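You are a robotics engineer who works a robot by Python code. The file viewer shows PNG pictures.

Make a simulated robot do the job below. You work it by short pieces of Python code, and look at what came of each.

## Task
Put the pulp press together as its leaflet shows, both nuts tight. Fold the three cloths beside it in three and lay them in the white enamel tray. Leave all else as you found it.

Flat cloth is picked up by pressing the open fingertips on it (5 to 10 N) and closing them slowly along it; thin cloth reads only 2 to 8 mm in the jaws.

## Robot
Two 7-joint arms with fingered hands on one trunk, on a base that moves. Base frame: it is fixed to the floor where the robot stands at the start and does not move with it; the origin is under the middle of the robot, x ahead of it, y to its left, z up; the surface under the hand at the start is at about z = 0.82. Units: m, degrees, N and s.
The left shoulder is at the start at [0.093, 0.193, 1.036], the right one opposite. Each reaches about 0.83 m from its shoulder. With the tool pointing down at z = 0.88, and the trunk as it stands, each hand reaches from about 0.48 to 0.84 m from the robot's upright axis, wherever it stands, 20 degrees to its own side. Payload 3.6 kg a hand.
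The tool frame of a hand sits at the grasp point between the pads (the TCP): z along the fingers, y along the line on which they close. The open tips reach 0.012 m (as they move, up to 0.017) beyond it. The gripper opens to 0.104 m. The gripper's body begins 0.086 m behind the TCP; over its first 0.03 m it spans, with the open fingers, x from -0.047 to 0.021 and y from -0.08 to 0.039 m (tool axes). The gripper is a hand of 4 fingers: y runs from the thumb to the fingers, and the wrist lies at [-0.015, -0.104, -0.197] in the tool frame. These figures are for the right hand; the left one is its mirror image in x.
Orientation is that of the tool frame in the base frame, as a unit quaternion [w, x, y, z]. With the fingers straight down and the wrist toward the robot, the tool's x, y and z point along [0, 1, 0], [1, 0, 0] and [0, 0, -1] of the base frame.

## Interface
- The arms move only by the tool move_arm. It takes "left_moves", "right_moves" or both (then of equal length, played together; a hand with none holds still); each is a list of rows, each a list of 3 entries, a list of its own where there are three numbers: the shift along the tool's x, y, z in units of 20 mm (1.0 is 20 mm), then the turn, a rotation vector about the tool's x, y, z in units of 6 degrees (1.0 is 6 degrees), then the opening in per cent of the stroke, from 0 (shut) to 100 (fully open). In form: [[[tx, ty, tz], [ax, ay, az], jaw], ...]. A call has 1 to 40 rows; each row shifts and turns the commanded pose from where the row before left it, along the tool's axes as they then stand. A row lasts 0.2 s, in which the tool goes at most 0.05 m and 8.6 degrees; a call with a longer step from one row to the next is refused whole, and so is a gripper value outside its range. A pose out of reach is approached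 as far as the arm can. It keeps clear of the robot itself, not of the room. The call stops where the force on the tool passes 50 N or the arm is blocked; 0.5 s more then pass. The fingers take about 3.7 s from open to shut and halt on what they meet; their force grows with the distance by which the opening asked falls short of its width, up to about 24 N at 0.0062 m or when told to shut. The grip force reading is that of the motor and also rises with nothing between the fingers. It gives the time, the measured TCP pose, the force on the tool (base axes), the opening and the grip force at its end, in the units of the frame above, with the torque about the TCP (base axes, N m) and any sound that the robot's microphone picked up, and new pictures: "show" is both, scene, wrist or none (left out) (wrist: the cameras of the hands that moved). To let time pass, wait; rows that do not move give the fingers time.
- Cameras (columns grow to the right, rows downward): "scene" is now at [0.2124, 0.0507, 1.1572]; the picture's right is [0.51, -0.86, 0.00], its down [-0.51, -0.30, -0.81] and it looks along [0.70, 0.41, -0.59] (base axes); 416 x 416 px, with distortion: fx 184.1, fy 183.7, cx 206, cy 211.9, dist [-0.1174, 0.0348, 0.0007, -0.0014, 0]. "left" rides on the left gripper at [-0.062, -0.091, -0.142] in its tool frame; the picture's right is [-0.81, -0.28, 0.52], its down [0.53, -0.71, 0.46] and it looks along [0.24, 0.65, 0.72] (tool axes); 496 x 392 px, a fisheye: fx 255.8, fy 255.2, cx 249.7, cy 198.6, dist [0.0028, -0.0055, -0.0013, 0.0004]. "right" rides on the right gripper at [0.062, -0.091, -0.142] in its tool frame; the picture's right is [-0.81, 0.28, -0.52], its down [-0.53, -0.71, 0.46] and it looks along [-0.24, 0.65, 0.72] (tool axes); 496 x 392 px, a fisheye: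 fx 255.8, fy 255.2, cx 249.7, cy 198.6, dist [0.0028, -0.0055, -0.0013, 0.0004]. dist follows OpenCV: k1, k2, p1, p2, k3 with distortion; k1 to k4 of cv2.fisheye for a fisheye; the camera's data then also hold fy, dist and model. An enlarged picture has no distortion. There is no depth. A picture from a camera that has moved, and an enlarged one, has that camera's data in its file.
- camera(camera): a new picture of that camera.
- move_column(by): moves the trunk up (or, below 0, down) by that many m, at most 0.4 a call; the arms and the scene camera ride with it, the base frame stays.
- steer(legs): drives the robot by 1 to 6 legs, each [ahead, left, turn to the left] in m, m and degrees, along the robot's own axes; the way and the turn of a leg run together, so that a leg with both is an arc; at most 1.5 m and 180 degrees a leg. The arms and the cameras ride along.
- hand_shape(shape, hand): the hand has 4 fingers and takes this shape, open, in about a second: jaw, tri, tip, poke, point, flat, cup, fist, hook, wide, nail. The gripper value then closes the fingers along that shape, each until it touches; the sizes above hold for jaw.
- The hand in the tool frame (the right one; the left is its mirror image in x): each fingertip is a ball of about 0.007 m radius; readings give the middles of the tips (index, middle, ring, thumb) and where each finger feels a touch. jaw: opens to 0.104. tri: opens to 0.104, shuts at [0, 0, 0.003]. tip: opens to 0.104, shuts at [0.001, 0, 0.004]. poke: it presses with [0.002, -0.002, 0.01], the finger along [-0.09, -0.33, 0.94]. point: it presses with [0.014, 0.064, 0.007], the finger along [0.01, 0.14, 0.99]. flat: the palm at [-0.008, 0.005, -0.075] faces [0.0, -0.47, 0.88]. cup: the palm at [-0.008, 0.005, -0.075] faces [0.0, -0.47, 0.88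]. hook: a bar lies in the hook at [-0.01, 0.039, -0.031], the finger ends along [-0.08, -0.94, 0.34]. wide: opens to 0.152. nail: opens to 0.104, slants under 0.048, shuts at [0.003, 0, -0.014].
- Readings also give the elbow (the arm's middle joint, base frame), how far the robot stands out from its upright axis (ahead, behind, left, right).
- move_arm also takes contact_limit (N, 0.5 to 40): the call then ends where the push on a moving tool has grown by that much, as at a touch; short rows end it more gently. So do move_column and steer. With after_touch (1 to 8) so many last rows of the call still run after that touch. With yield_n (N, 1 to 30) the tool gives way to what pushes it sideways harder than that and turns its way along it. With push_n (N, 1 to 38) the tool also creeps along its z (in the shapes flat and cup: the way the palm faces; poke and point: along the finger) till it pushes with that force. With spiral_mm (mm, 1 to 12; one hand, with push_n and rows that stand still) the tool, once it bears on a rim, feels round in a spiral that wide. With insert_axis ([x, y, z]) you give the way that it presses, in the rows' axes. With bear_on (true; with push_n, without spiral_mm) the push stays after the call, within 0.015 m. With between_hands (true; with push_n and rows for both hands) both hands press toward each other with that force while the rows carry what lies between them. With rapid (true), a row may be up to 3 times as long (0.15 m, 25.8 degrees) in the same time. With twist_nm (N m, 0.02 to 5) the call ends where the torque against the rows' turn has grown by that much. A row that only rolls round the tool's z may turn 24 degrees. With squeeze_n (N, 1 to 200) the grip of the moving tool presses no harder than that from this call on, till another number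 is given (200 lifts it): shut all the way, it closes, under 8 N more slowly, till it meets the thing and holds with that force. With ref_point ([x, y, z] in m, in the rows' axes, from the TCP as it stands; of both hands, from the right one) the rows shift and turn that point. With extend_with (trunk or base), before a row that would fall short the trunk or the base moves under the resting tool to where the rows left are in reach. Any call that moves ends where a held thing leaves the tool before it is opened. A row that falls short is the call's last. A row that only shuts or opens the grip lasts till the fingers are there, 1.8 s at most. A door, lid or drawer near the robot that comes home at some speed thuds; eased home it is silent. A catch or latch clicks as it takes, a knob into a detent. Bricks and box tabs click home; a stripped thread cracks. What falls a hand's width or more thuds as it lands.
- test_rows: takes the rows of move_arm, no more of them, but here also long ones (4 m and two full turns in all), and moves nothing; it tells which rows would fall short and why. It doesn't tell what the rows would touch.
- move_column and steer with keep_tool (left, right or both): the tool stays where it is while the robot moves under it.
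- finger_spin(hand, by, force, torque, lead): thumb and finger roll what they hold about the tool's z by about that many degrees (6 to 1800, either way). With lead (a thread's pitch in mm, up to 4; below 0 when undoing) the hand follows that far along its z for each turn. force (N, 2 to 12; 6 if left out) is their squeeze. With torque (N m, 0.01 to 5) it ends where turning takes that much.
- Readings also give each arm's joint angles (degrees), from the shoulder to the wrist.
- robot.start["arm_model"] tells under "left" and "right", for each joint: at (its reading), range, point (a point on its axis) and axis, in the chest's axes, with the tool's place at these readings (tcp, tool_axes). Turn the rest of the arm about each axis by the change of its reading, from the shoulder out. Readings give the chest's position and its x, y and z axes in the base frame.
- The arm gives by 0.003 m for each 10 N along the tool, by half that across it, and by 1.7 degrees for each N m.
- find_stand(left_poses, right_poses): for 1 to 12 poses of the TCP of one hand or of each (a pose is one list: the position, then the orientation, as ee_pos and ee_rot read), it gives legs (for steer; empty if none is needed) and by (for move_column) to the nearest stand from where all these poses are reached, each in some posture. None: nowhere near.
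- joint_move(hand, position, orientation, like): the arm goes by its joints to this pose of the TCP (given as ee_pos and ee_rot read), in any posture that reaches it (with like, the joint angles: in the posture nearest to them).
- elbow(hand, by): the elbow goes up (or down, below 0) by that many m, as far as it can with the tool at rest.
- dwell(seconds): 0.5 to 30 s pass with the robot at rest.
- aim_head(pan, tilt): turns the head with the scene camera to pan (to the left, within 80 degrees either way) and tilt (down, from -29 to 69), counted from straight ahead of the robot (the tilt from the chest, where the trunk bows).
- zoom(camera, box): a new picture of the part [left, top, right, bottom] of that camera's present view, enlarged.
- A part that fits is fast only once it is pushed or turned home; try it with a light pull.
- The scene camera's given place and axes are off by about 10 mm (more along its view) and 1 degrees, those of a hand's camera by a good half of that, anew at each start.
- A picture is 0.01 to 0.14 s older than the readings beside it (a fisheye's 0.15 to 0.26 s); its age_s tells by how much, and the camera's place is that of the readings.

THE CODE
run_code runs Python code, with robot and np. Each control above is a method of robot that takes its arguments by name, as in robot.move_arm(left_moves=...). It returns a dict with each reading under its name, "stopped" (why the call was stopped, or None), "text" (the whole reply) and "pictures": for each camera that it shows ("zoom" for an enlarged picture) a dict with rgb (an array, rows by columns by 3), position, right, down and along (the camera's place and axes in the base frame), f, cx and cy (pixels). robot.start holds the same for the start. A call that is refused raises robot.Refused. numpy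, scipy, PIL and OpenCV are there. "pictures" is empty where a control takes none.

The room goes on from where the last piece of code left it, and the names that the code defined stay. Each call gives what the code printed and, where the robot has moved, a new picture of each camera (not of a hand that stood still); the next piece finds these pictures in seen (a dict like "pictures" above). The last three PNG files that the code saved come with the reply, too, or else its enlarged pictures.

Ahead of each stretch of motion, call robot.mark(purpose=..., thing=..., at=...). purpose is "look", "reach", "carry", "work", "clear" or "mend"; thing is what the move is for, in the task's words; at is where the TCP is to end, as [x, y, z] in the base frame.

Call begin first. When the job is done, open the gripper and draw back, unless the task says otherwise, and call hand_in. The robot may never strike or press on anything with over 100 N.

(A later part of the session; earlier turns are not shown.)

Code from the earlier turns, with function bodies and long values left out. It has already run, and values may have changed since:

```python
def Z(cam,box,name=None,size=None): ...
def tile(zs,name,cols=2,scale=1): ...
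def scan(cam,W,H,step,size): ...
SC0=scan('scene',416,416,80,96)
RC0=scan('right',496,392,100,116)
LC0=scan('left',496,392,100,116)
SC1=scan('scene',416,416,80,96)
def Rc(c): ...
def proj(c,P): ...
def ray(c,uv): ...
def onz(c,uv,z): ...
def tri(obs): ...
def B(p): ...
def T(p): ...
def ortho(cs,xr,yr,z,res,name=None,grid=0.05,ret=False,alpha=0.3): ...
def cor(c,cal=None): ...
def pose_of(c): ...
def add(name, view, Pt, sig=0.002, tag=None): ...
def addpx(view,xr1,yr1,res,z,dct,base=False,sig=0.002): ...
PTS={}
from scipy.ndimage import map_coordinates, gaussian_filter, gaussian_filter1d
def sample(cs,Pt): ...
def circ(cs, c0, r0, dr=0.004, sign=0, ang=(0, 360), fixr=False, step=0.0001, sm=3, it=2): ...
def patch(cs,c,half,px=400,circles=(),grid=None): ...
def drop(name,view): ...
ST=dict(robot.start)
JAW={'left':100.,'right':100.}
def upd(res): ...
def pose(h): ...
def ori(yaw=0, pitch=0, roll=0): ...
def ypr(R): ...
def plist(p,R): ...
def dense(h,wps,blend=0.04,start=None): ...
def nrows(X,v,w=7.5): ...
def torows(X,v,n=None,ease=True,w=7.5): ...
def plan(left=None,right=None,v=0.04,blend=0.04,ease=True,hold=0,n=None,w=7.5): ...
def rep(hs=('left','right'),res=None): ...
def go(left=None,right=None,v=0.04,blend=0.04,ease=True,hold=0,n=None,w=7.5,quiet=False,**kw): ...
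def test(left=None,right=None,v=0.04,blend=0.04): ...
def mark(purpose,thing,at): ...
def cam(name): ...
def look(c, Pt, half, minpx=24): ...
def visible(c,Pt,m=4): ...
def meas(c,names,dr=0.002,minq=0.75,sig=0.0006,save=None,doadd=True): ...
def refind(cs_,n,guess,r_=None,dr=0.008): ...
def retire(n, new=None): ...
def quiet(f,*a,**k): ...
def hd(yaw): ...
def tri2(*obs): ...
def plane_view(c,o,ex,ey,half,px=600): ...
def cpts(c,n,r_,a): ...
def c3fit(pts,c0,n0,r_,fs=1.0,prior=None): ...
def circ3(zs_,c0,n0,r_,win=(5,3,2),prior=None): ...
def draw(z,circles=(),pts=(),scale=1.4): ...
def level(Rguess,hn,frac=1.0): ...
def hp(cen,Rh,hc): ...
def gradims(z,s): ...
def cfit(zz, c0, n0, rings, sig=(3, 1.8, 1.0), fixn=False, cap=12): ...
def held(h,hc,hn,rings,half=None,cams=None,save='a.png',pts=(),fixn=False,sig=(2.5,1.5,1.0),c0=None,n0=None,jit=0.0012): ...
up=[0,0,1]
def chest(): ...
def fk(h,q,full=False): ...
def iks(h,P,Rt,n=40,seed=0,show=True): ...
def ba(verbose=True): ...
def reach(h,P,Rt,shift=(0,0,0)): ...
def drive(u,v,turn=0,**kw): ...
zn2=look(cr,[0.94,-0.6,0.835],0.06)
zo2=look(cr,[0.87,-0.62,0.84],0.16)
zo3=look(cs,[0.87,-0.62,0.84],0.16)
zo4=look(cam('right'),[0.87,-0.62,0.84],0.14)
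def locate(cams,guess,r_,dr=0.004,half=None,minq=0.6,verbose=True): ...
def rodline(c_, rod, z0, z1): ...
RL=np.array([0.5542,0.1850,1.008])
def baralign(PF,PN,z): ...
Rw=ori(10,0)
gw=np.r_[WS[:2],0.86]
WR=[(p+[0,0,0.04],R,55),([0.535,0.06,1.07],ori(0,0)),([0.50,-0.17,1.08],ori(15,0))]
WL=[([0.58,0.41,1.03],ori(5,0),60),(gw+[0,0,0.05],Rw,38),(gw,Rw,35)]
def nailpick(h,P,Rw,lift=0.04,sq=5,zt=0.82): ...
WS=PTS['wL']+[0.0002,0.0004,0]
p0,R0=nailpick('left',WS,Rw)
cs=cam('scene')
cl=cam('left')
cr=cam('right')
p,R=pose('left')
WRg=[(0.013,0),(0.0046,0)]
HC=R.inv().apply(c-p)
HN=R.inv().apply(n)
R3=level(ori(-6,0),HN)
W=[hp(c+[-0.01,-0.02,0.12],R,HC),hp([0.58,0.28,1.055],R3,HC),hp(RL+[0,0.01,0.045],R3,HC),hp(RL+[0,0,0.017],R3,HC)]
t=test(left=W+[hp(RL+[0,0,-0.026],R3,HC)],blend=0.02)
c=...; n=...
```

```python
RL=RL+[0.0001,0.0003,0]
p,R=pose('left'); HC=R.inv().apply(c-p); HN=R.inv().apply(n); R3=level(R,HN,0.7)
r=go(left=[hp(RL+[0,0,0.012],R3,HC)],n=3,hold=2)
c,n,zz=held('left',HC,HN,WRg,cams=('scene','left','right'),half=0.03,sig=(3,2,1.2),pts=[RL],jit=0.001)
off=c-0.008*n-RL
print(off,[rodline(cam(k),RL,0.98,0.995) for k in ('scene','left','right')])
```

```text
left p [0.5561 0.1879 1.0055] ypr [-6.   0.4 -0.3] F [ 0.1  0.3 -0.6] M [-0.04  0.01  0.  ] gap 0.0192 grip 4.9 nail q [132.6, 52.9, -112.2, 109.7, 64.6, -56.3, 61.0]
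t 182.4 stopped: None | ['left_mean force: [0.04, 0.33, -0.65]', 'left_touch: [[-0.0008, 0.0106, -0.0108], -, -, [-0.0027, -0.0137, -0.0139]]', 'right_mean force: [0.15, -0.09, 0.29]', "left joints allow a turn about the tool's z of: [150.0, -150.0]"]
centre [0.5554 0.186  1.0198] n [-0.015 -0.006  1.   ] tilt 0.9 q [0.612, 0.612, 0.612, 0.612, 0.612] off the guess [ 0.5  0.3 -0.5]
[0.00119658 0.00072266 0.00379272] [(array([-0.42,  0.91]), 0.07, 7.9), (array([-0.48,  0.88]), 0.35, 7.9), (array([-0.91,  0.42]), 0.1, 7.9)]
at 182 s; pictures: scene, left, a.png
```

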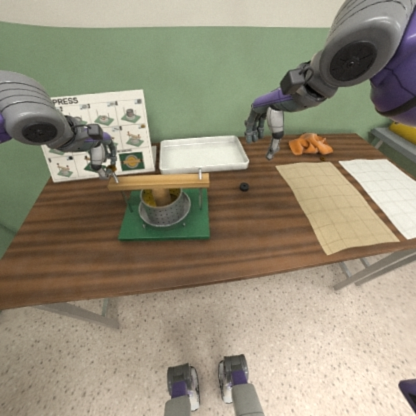

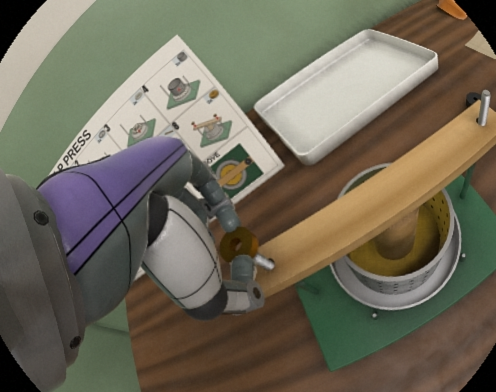

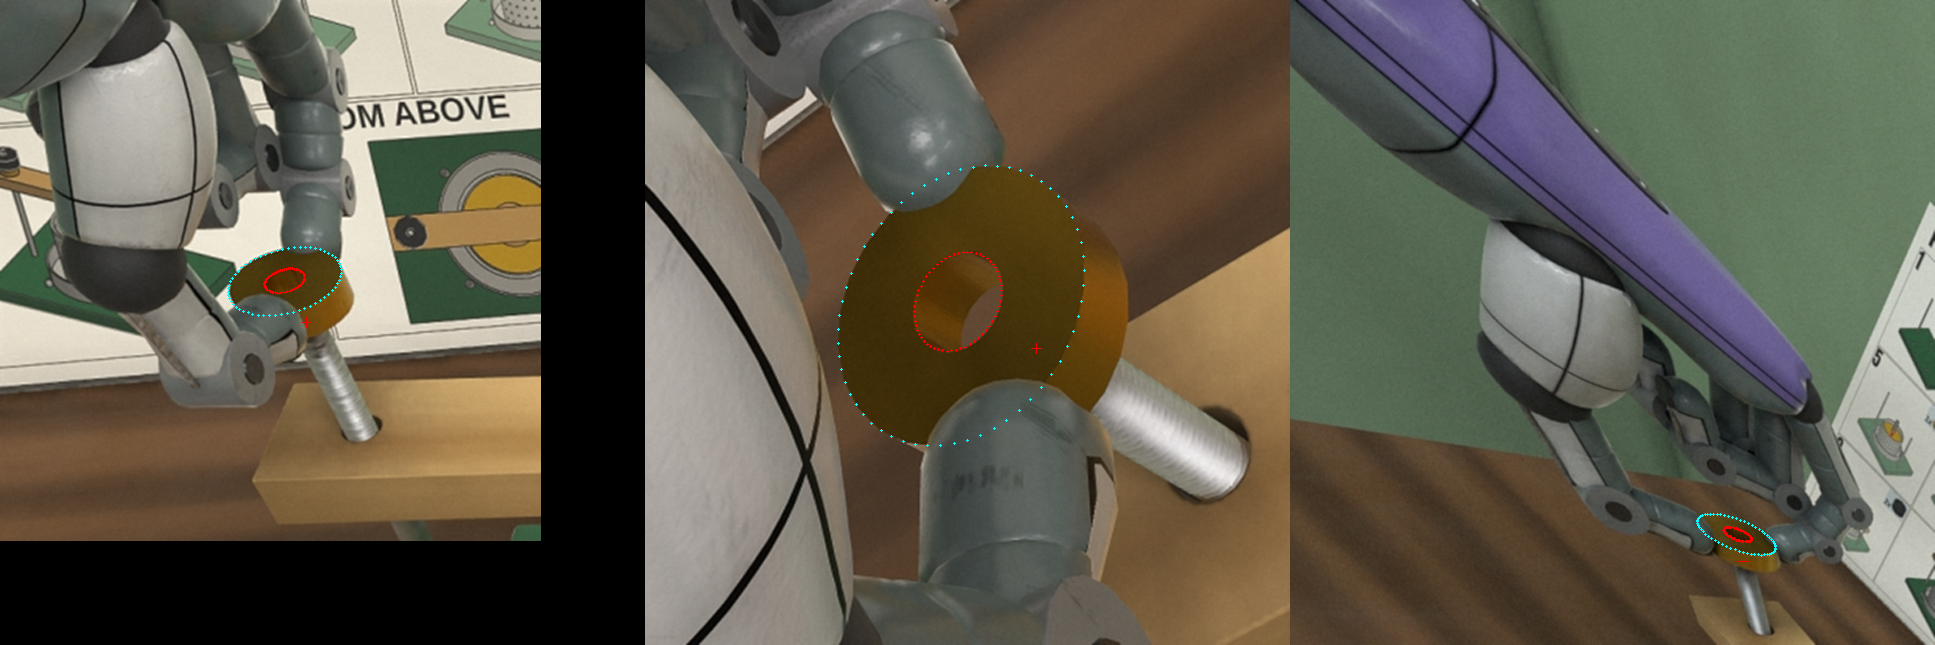

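```python
p,R=pose('left'); HC=R.inv().apply(c-p); HN=R.inv().apply(n); d=-np.r_[off[:2],0]*0.7
r=go(left=[(p+d+[0,0,-0.002],),(p+d+[0,0,-0.031],)],v=0.004,blend=0.001,contact_limit=3)
p,R=pose('left'); print(p+R.apply(HC))
c,n,zz=held('left',HC,HN,WRg[:1],cams=('scene','left','right'),half=0.03,sig=(3,2,1.2),pts=[RL],jit=0.001)
```

```text
left p [0.5553 0.1875 0.9749] ypr [-6.   0.4 -0.3] F [-0.2  0.2 -0.7] M [-0.03 -0.05  0.  ] gap 0.0192 grip 5.9 nail q [128.5, 52.7, -112.8, 109.6, 59.6, -54.3, 63.8]
t 184.8 stopped: None | ['left_touch: [[0.0002, 0.0103, -0.0113], -, -, [-0.0022, -0.013, -0.0143]]', "left joints allow a turn about the tool's z of: [180.0, -150.0]"]
[0.55456056 0.18554166 0.98919164]
centre [0.5546 0.1857 0.9892] n [ 0.003 -0.007  1.   ] tilt 0.4 q [0.622, 0.622, 0.622, 0.622, 0.622] off the guess [ 0.1  0.1 -0. ]
at 185 s; pictures: scene, left, a.png
```

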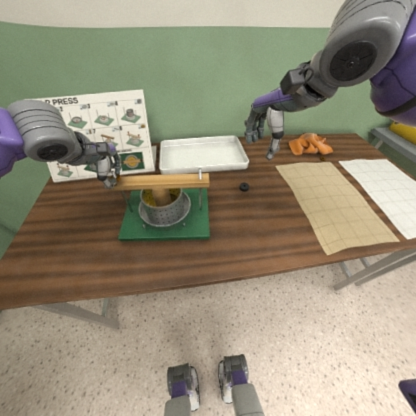

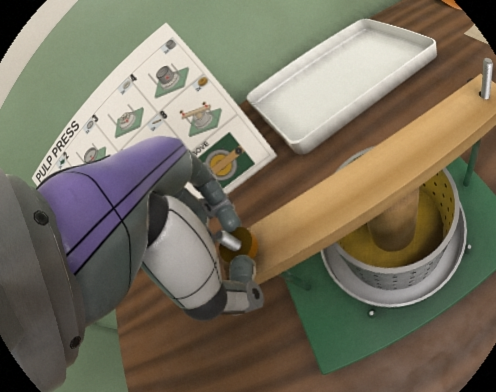

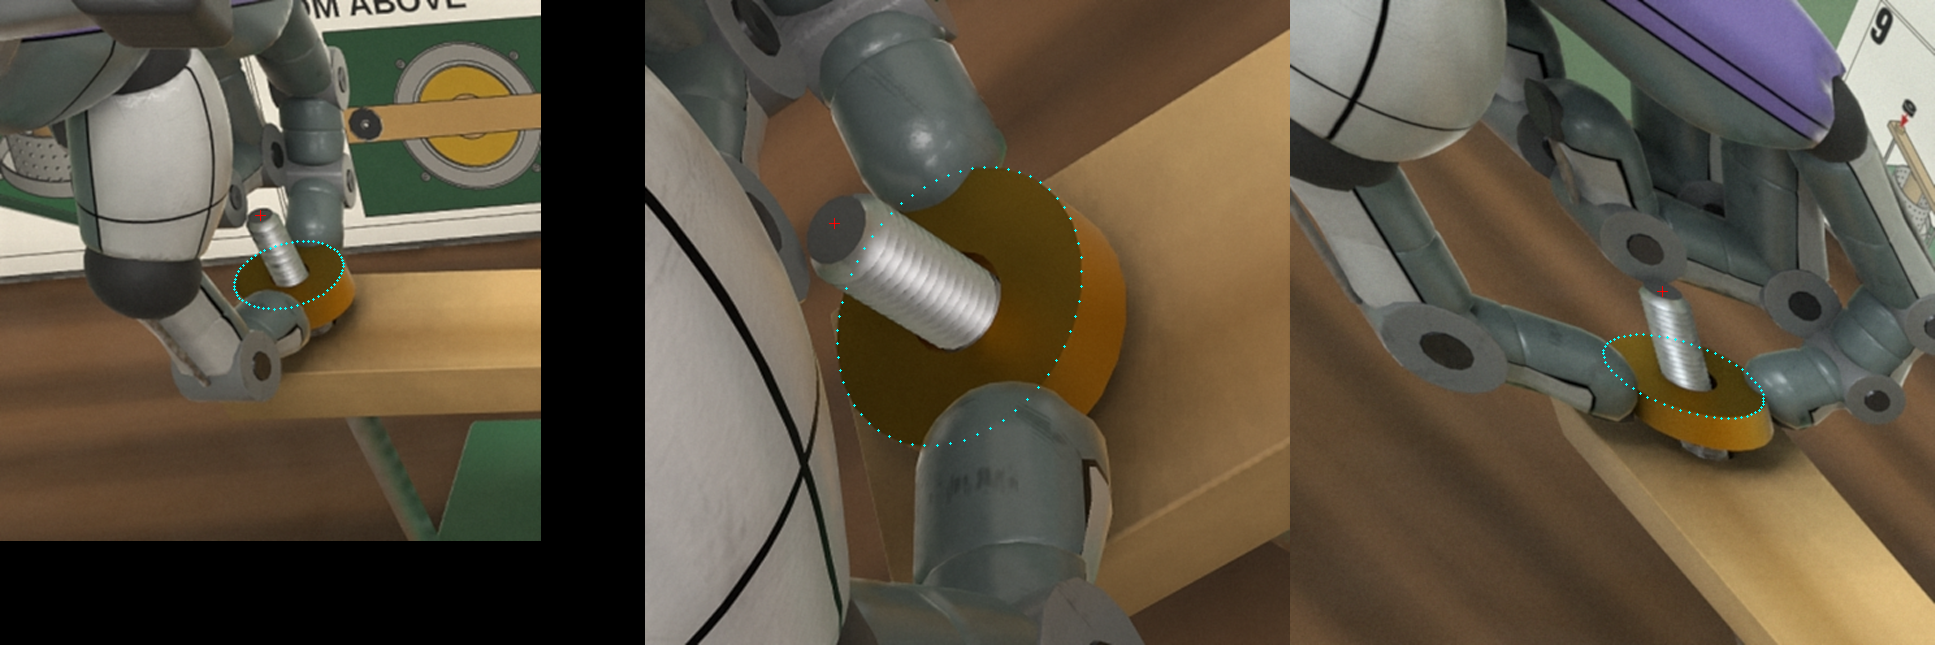

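```python
mark('clear','washer',[0.55,0.17,1.06])
r=go(left=[(p+[0,0,0.002],R,32)],n=1,hold=1,quiet=True,squeeze_n=200)
p,R=pose('left')
r=go(left=[(p+[0,0,0.05],R,35),([0.53,0.12,1.06],ori(-15,0),35)],v=0.025,blend=0.02)
N2=T(onz(cor(zn2),np.array([463,237])/1.3,0.8389)); f=circ([zn2],N2,0.004,dr=0.0015,it=3); print(N2,f); N2=f[0]
WRt=PTS['wR']; print(WRt)
for sh in ((0.19,-0.50,0),(0.21,-0.50,0),(0.21,-0.55,0)):
    print(sh,'nut',[reach('right',N2-[0,0,0.005],ori(yw,pt),sh) for yw,pt in ((0,0),(0,8),(45,0),(60,0))],'washer',[reach('left',WRt-[0,0,0.015],ori(yw,0),sh) for yw in (-20,-35,-50)])
cs=cam('scene')
o=ortho([zo3],(0.72,1.03),(-0.85,-0.45),0.83,0.0005,grid=0.02,alpha=0.15); o2=ortho([zo4],(0.72,1.03),(-0.85,-0.45),0.83,0.0005,grid=0.02,alpha=0.15)
tile([o,o2,look(cs,RL-[0,0,0.025],0.04),draw(zo2,[(N2,up,0.018)],(),1.2)],'a.png',2)
```

```text
left p [0.5295 0.1198 1.0596] ypr [-15.2   0.3  -0.2] F [0.3 0.7 0.1] M [-0.08  0.04 -0.04] gap 0.0354 grip 0.2 nail q [138.3, 47.3, -108.5, 113.6, 72.7, -59.7, 58.2]
t 187.8 stopped: None | ["left joints allow a turn about the tool's z of: [180.0, -160.0]"]
[ 0.96868739 -0.65810046  0.8389    ] (array([ 0.96877108, -0.65810995,  0.8389    ]), 0.00413, 0.97, 120)
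[ 0.77116769 -0.63938581  0.82792136]
(0.19, -0.5, 0) nut [0.639, 0.618, 0.68, 0.704] washer [0.549, 0.551, 0.561]
(0.21, -0.5, 0) nut [0.62, 0.599, 0.661, 0.685] washer [0.534, 0.535, 0.544]
(0.21, -0.55, 0) nut [0.623, 0.603, 0.659, 0.682] washer [0.509, 0.512, 0.524]
at 188 s; pictures: scene, left, a.png
```

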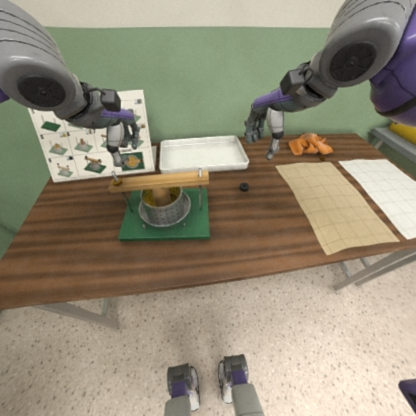

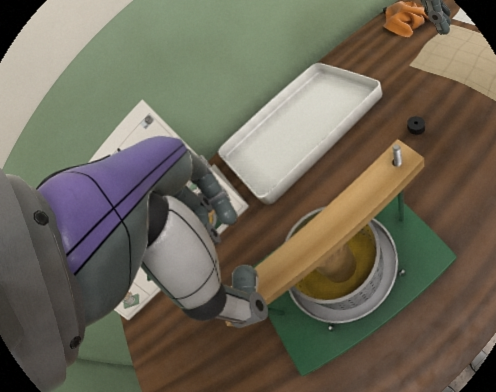

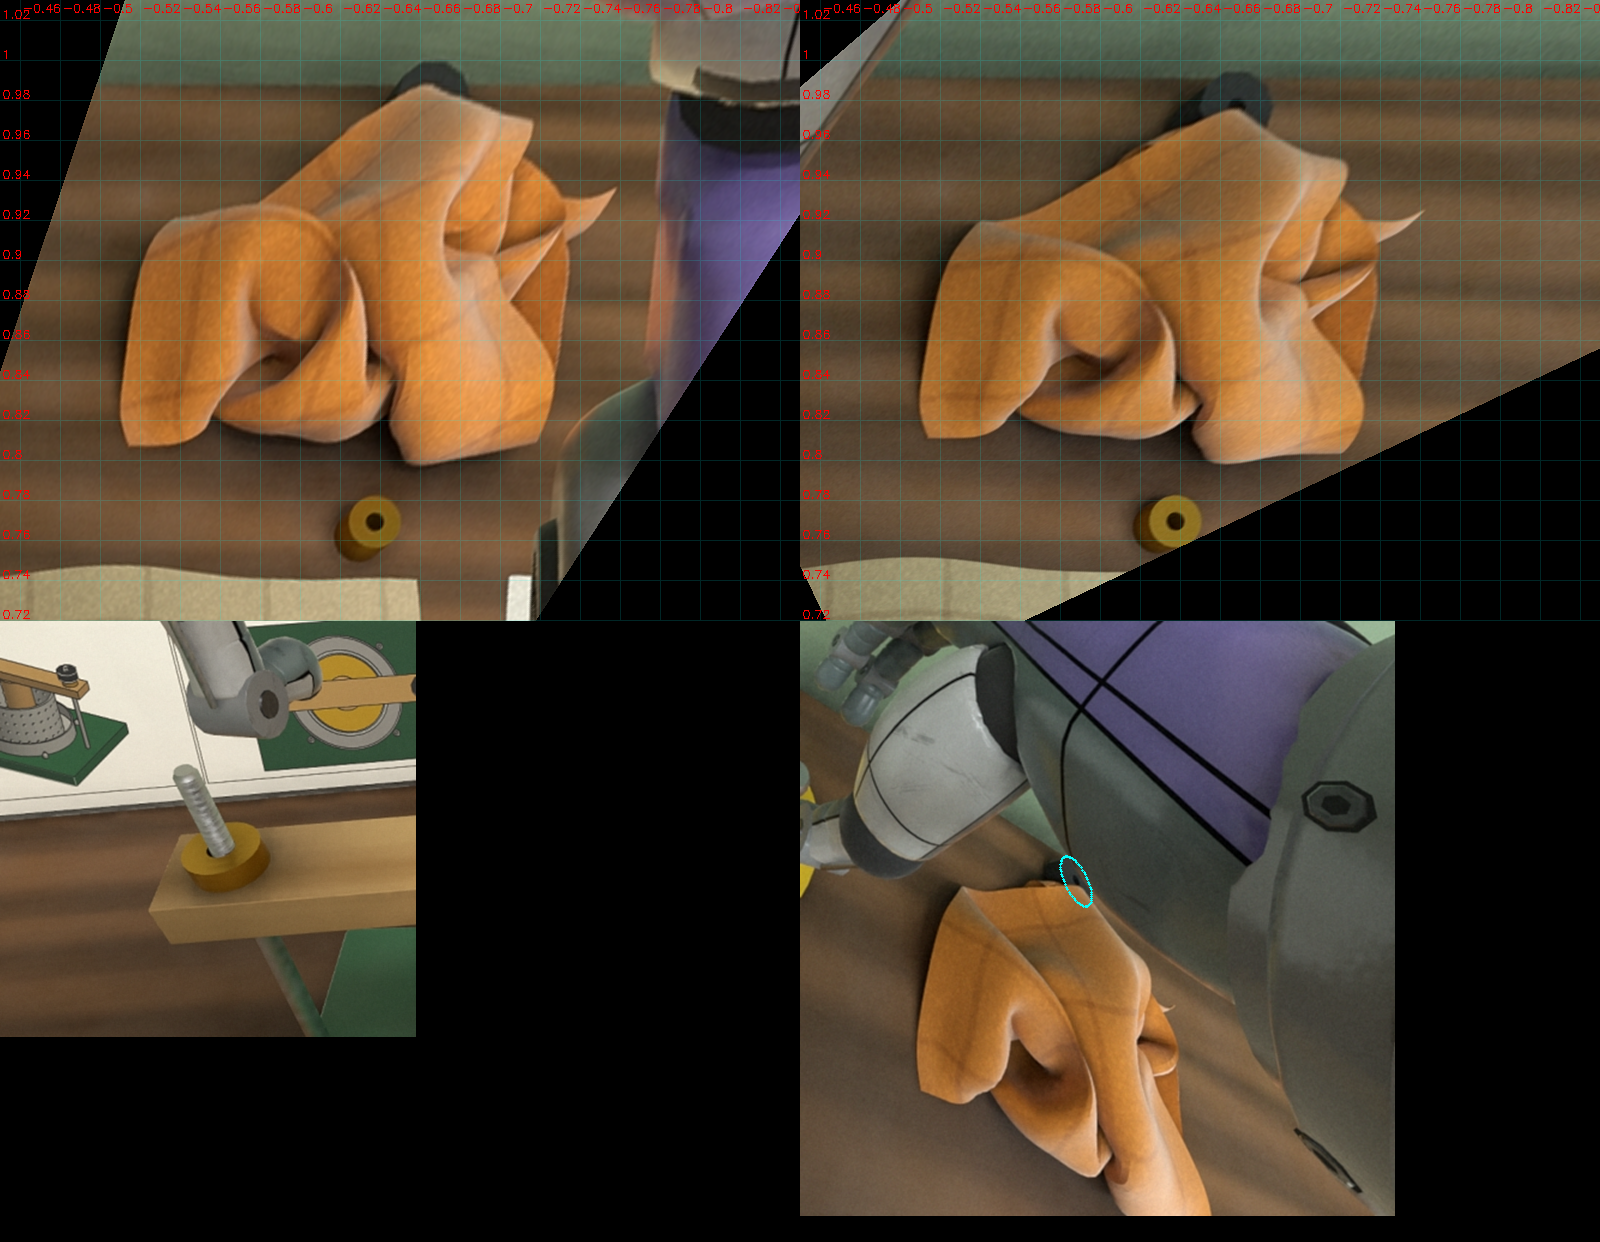

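```python
def wallview(cs_,u0,vr,zr,res):
    vs=np.arange(vr[1],vr[0],-res); zs_=np.arange(zr[1],zr[0],-res)
    Pt=np.stack(np.broadcast_arrays(u0,vs[None,:],zs_[:,None]),-1)
    return np.nan_to_num(sample(cs_,Pt)).astype(np.uint8),vs,zs_
cr=cam('right'); cs=cam('scene')
out=[]
for nm,V in (('s0',SC0),('s1',SC1),('now',[look(cs,[1.0,-0.1,1.25],0.25)]),('r0',RC0),('l0',LC0)):
    im,vs,zs_=wallview(V,1.0,(-1.3,0.7),(1.05,1.45),0.002); out.append(im)
    g=im.astype(float); w=(g[...,0]/(g[...,1]+1)); res=[]
    for j in range(0,len(vs),60):
        col=gaussian_filter1d(w[:,j],1.0,order=1); i=col[3:-3].argmin()+3
        if col[i]<-0.02 and g[i-3:i+4,j].min()>40: res.append((round(vs[j],2),round(zs_[i],3)))
    print(nm,np.round(T(cor(V[0])['position']),3),res)
tile(out,'a.png',1)
o=ortho(SC1,(0.3,1.3),(-2.2,-0.8),0.0,0.002,'b.png',grid=0.1)
```

```text
s0 [ 0.208 -0.02   1.154] [(0.7, 1.18), (0.58, 1.12), (0.34, 1.086), (0.22, 1.09), (0.1, 1.248), (-0.02, 1.248), (-0.14, 1.248), (-0.26, 1.248), (-0.38, 1.248), (-0.5, 1.248)]
s1 [ 0.18  -0.109  1.144] [(-0.38, 1.248), (-0.5, 1.24), (-0.62, 1.154), (-0.74, 1.164), (-0.86, 1.248), (-0.98, 1.246), (-1.1, 1.246)]
now [0.158 0.002 1.301] [(0.1, 1.252), (-0.02, 1.252), (-0.14, 1.252), (-0.26, 1.252)]
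r0 [ 0.375 -0.155  1.191] [(-0.38, 1.248), (-0.5, 1.248), (-0.62, 1.248), (-0.74, 1.248), (-0.86, 1.248), (-0.98, 1.248), (-1.1, 1.248), (-1.22, 1.248)]
l0 [0.466 0.076 1.177] [(0.22, 1.246), (0.1, 1.246), (-0.02, 1.246), (-0.14, 1.246)]
at 188 s; pictures: a.png, b.png
```

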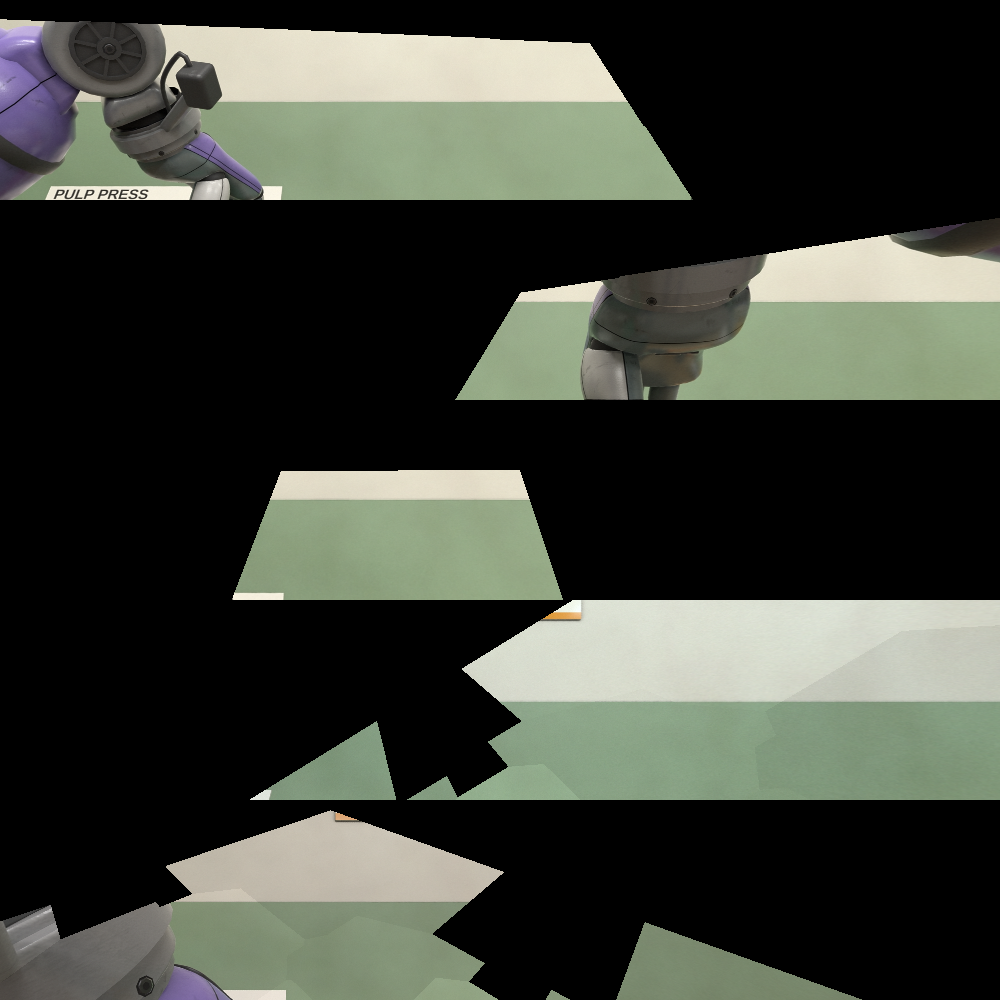

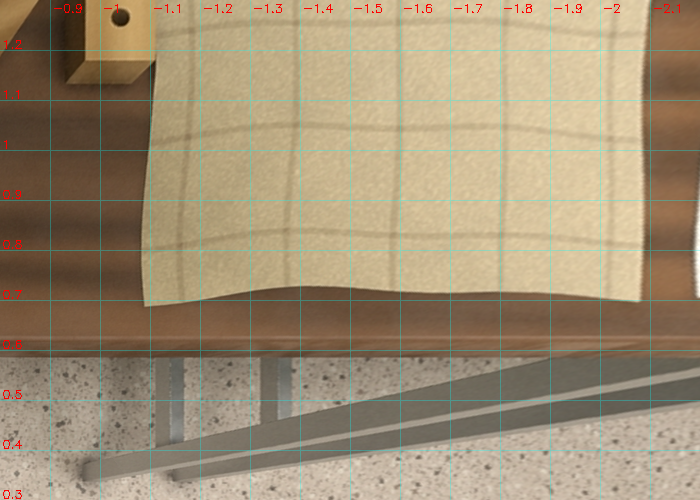

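```python
L=[]
for V in (SC0,[look(cs,[1.0,-0.1,1.25],0.12)],RC0,LC0):
    v0={id(RC0):-0.5,id(LC0):0.0}.get(id(V),-0.1)
    im,vs,zs_=wallview(V,1.0,(v0-0.05,v0+0.05),(1.23,1.27),0.0001); g=im.astype(float).mean(1); w=gaussian_filter1d(g[:,0],12,order=1)
    o=T(cor(V[0])['position']); z_=zs_[w[30:-30].argmin()+30]; L.append((z_,(z_-o[2])/(1-o[0])))
L=np.array(L); s=np.linalg.lstsq(np.c_[np.ones(4),-L[:,1]],L[:,0],rcond=None)[0]; print(L,'line z',s[0],'wall u',1+s[1])
mark('look','nut',pose('right')[0])
r=upd(robot.aim_head(pan=0,tilt=62))
cs=cam('scene'); print(T(cor(cs)['position']),'bottom of picture at table height',T(onz(cor(cs),[208,415],0.82)))
o=ortho([cs],(-0.1,0.5),(-0.5,0.5),0.82,0.0012,'a.png',grid=0.05)
```

```text
[[ 1.2476      0.11848905]
 [ 1.2517     -0.05906857]
 [ 1.2479      0.09139646]
 [ 1.2471      0.13184096]] line z 1.2502627814387852 wall u 1.0238844408918868
[0.14410146 0.01320864 1.28916417] bottom of picture at table height [-0.04758119  0.0061122   0.82      ]
at 189 s; pictures: scene, a.png
```

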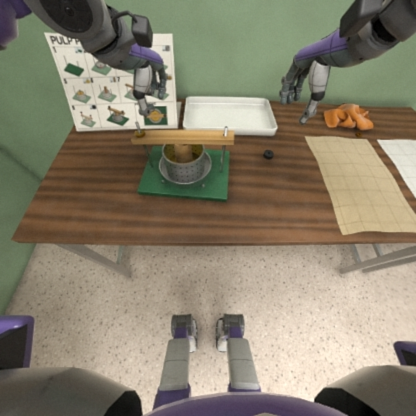

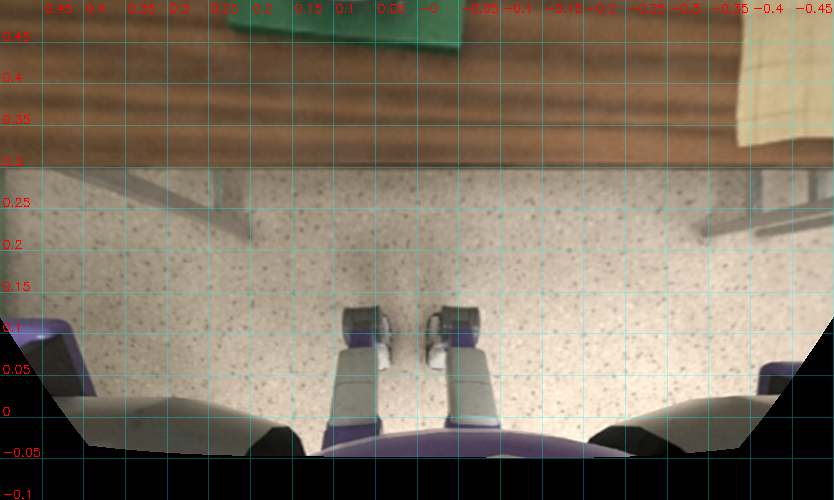

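```python
mark('reach','washer',np.r_[WRt[:2],0.82])
r=drive(0.24,-0.52)
r=upd(robot.move_column(by=-0.08)); rep(res=r); print(T(ST['chest position']),ST['chest axes'])
cs=cam('scene'); cr=cam('right'); cl=cam('left')
meas(cs,['wR','nut1'],dr=0.003); meas(cl,['wR'],dr=0.003,doadd=False)
for yw,pt in ((0,0),(45,0),(45,8),(-30,0)): print(yw,pt,reach('right',N2-[0,0,0.005],ori(yw,pt)))
print(reach('left',WRt-[0,0,0.015],ori(-70,0)))
tile([look(cs,[0.87,-0.63,0.84],0.15)],'a.png',1,2)
```

```text
robot at [ 0.244 -0.512] -0.1
left p [ 0.7728 -0.3953  1.0598] ypr [-15.1   0.3  -0.3] F [-0.1  0.3 -0.2] M [-0.03 -0.03  0.  ] gap 0.0354 grip 0.0 nail q [138.3, 47.3, -108.5, 113.6, 72.7, -59.7, 58.1]
right p [ 0.7438 -0.6858  1.0802] ypr [15.  -0.  -0.4] F [ 0.2 -0.5  0.1] M [0.06 0.03 0.05] gap 0.0564 grip 0.0 jaw q [121.3, 59.6, -82.6, 119.8, 72.0, -73.9, 47.8]
t 194.0 stopped: None | []
left p [ 0.7733 -0.3956  0.981 ] ypr [-15.1   0.4  -0.3] F [-0.2  0.2 -0.2] M [-0.02 -0.05  0.  ] gap 0.0354 grip 0.1 nail q [105.8, 46.0, -59.6, 117.3, 59.9, -87.2, 48.1]
right p [ 0.7441 -0.6863  1.001 ] ypr [15.   0.2 -0.2] F [ 0.1 -0.4  0.4] M [0.   0.03 0.03] gap 0.0564 grip 0.1 jaw q [97.6, 52.9, -44.8, 123.3, 64.0, -93.0, 42.2]
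t 195.6 stopped: None | []
[ 0.3018512  -0.51470681  1.1311    ] [[0.7946, 0.3109, -0.5214], [-0.3644, 0.9312, 0.0], [0.4856, 0.19, 0.8533]]
scene wR d [-0.6 -0.1] (0.013, 1.0, 120) ok
scene nut1 d [-0.7  0.1] (0.00415, 1.0, 120) ok
left wR d [-0.2 -0.6] (0.01302, 1.0, 120) ok
0 0 0.554
45 0 0.595
45 8 0.58
-30 0 0.566
0.494
at 196 s; pictures: scene, right, left, a.png
```

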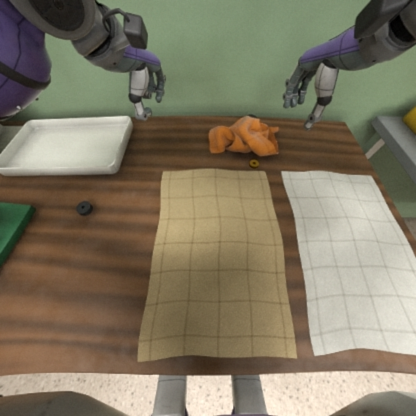

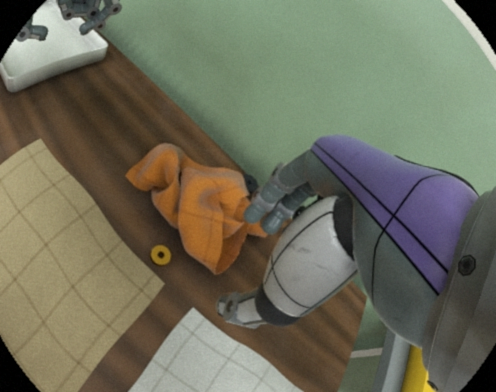

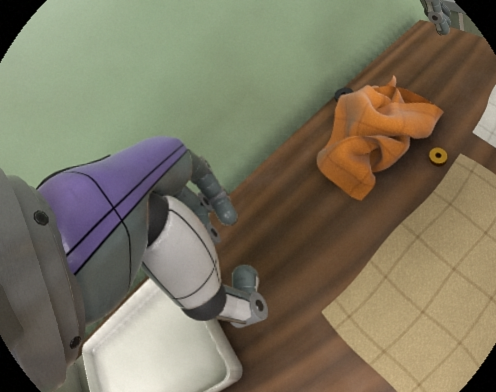

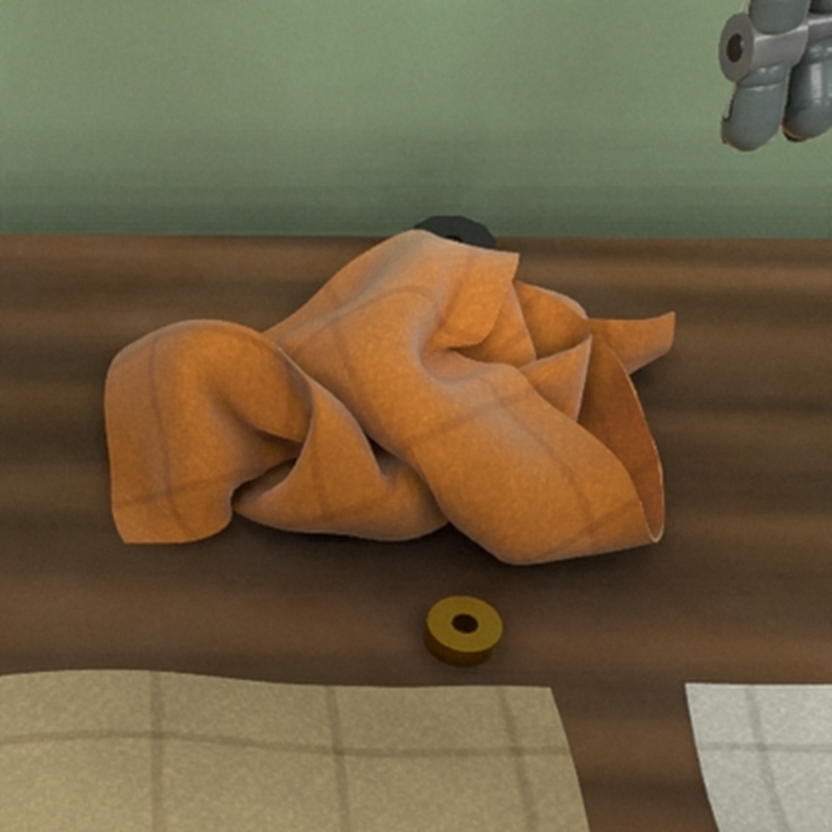

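```python
zo5=[look(c_,[0.87,-0.63,0.84],0.15) for c_ in (cs,cl,cr)]
mark('reach','nut',N2-[0,0,0.005])
r=upd(robot.hand_shape(shape='tip',hand='right')); JAW['right']=100
Rn=ori(30,6)
W=[([0.90,-0.67,0.99],ori(25,6),55),([0.955,-0.662,0.93],Rn,46)]
t=test(right=W+[(N2-[0,0,0.005],)])
if 'every row' in t['text']:
    r=go(right=W,v=0.02,hold=4); print(ST['right_fingertips'])
    cs=cam('scene'); cr=cam('right'); cl=cam('left')
    zz=[look(c_,N2+[0,0,0.02],0.07) for c_ in (cr,cl,cs)]
    tile([draw(z,[(N2,up,0.018),(N2-[0,0,0.018],up,0.018)],(),1.3) for z in zz],'a.png',3)
    o=ortho([zz[0]],(0.88,1.02),(-0.75,-0.57),0.835,0.0002,'b.png',grid=0.02,alpha=0.2)
```

```text
11 rows: every row is in reach
right fingertips at the last pose, as now bent (base frame): [[1.177, -0.216, 0.837], [1.142, -0.274, 0.877], [1.152, -0.287, 0.884], [1.105, -0.307, 0.825]]
right p [ 0.9546 -0.6619  0.9291] ypr [30.1  5.9 -0.1] F [0.1 0.2 0.3] M [-0.06  0.01 -0.01] gap 0.0474 grip 0.0 tip q [100.7, 28.1, -48.8, 65.6, 62.3, -65.7, -4.7]
t 200.3 stopped: None | ['left_mean force: [-0.39, 0.26, -0.24]', 'right_mean force: [0.1, 0.2, 0.13]', "right joints allow a turn about the tool's z of: [110.0, -40.0]"]
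[[0.0004, 0.0298, 0.0041], [-0.009, -0.0045, -0.0475], [-0.0252, -0.0071, -0.055], [0.0001, -0.0327, 0.0035]]
at 200 s; pictures: scene, right, a.png, b.png
```

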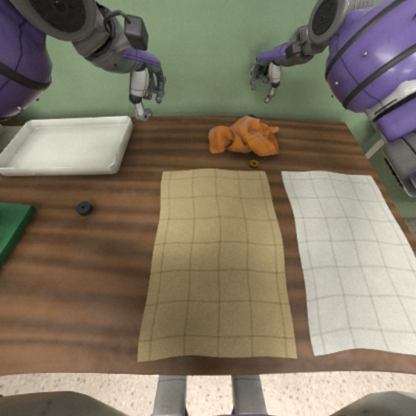

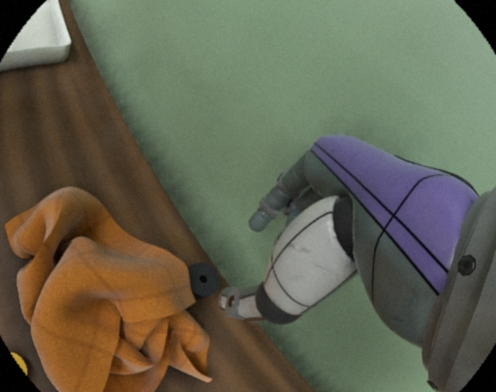

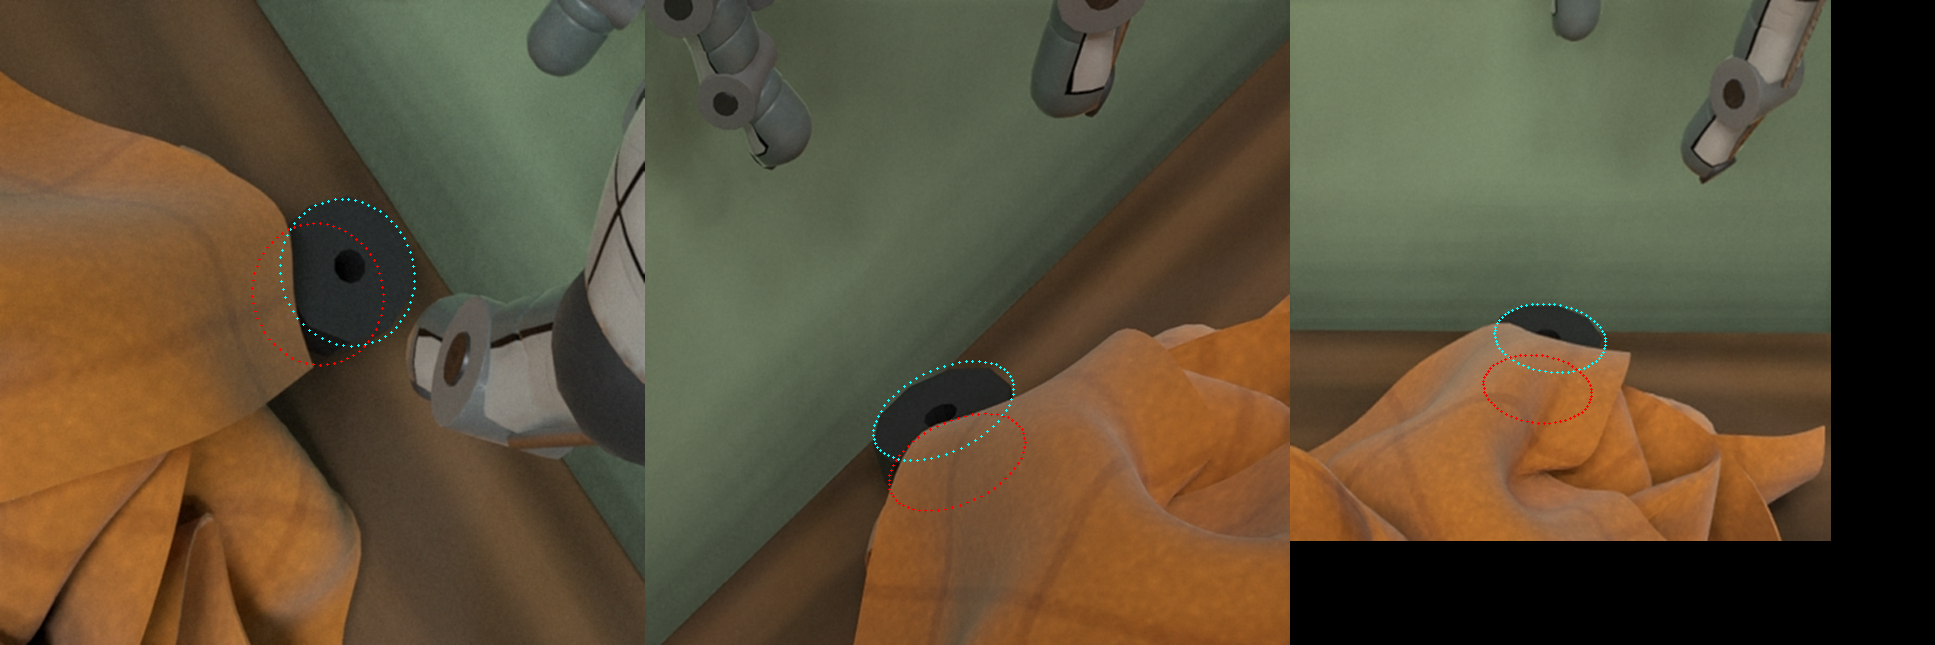

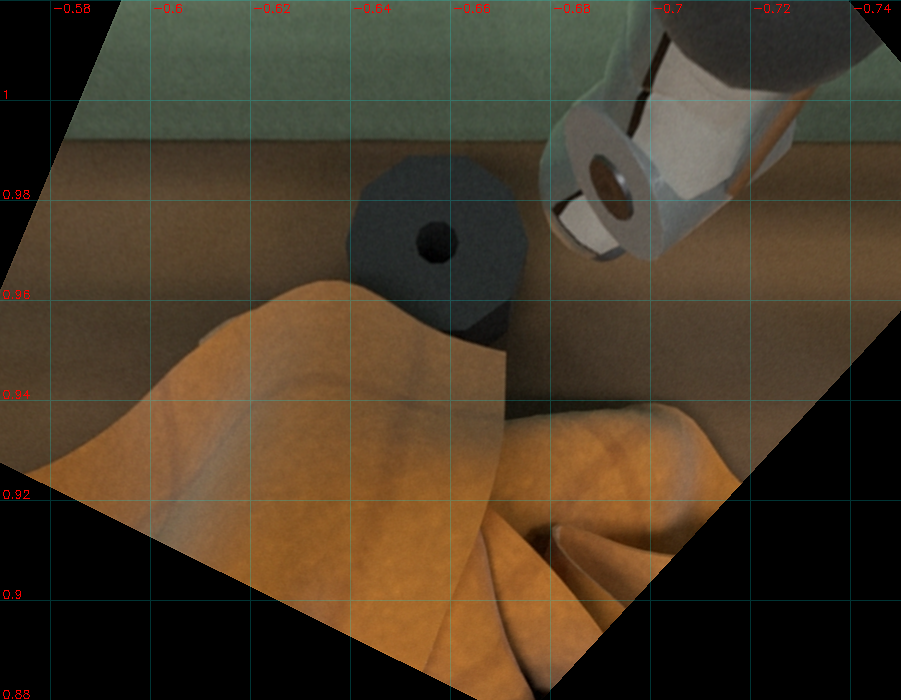

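```python
f=circ([zz[0]],N2,0.004,dr=0.002,it=3); print(f); N2=f[0]
Rn=ori(36,3.5); gn=np.r_[N2[:2],0.834]+0.0006*hd(36)
r=go(right=[(gn+[0,0,0.05],Rn,43),(gn,Rn,42)],v=0.008,blend=0.01,contact_limit=4); print(ST['right_fingertips'])
cs=cam('scene'); cr=cam('right'); cl=cam('left'); p,R=pose('right'); tips=p+R.apply(ST['right_fingertips'])
tile([draw(look(c_,N2+[0,0,0.02],0.06),[(N2,up,0.018)],tips[[0,3]],1.3) for c_ in (cr,cl,cs)],'a.png',3)
```

```text
(array([ 0.96933046, -0.65732427,  0.8389    ]), 0.00413, 1.0, 120)
right p [ 0.97   -0.657   0.8341] ypr [36.   3.4 -0.2] F [ 0.3 -0.4  0.7] M [0.01 0.06 0.05] gap 0.0441 grip 0.1 tip q [97.2, 20.2, -48.3, 46.5, 66.3, -57.9, -23.9]
t 205.0 stopped: None | ['right_touch: [-, -, -, [0.004, -0.0338, 0.0119]]', "right joints allow a turn about the tool's z of: [100.0, -10.0]"]
[[0.0002, 0.0289, 0.0041], [-0.009, -0.0045, -0.0475], [-0.0252, -0.0071, -0.055], [-0.0002, -0.0295, 0.0028]]
at 205 s; pictures: scene, right, a.png
```

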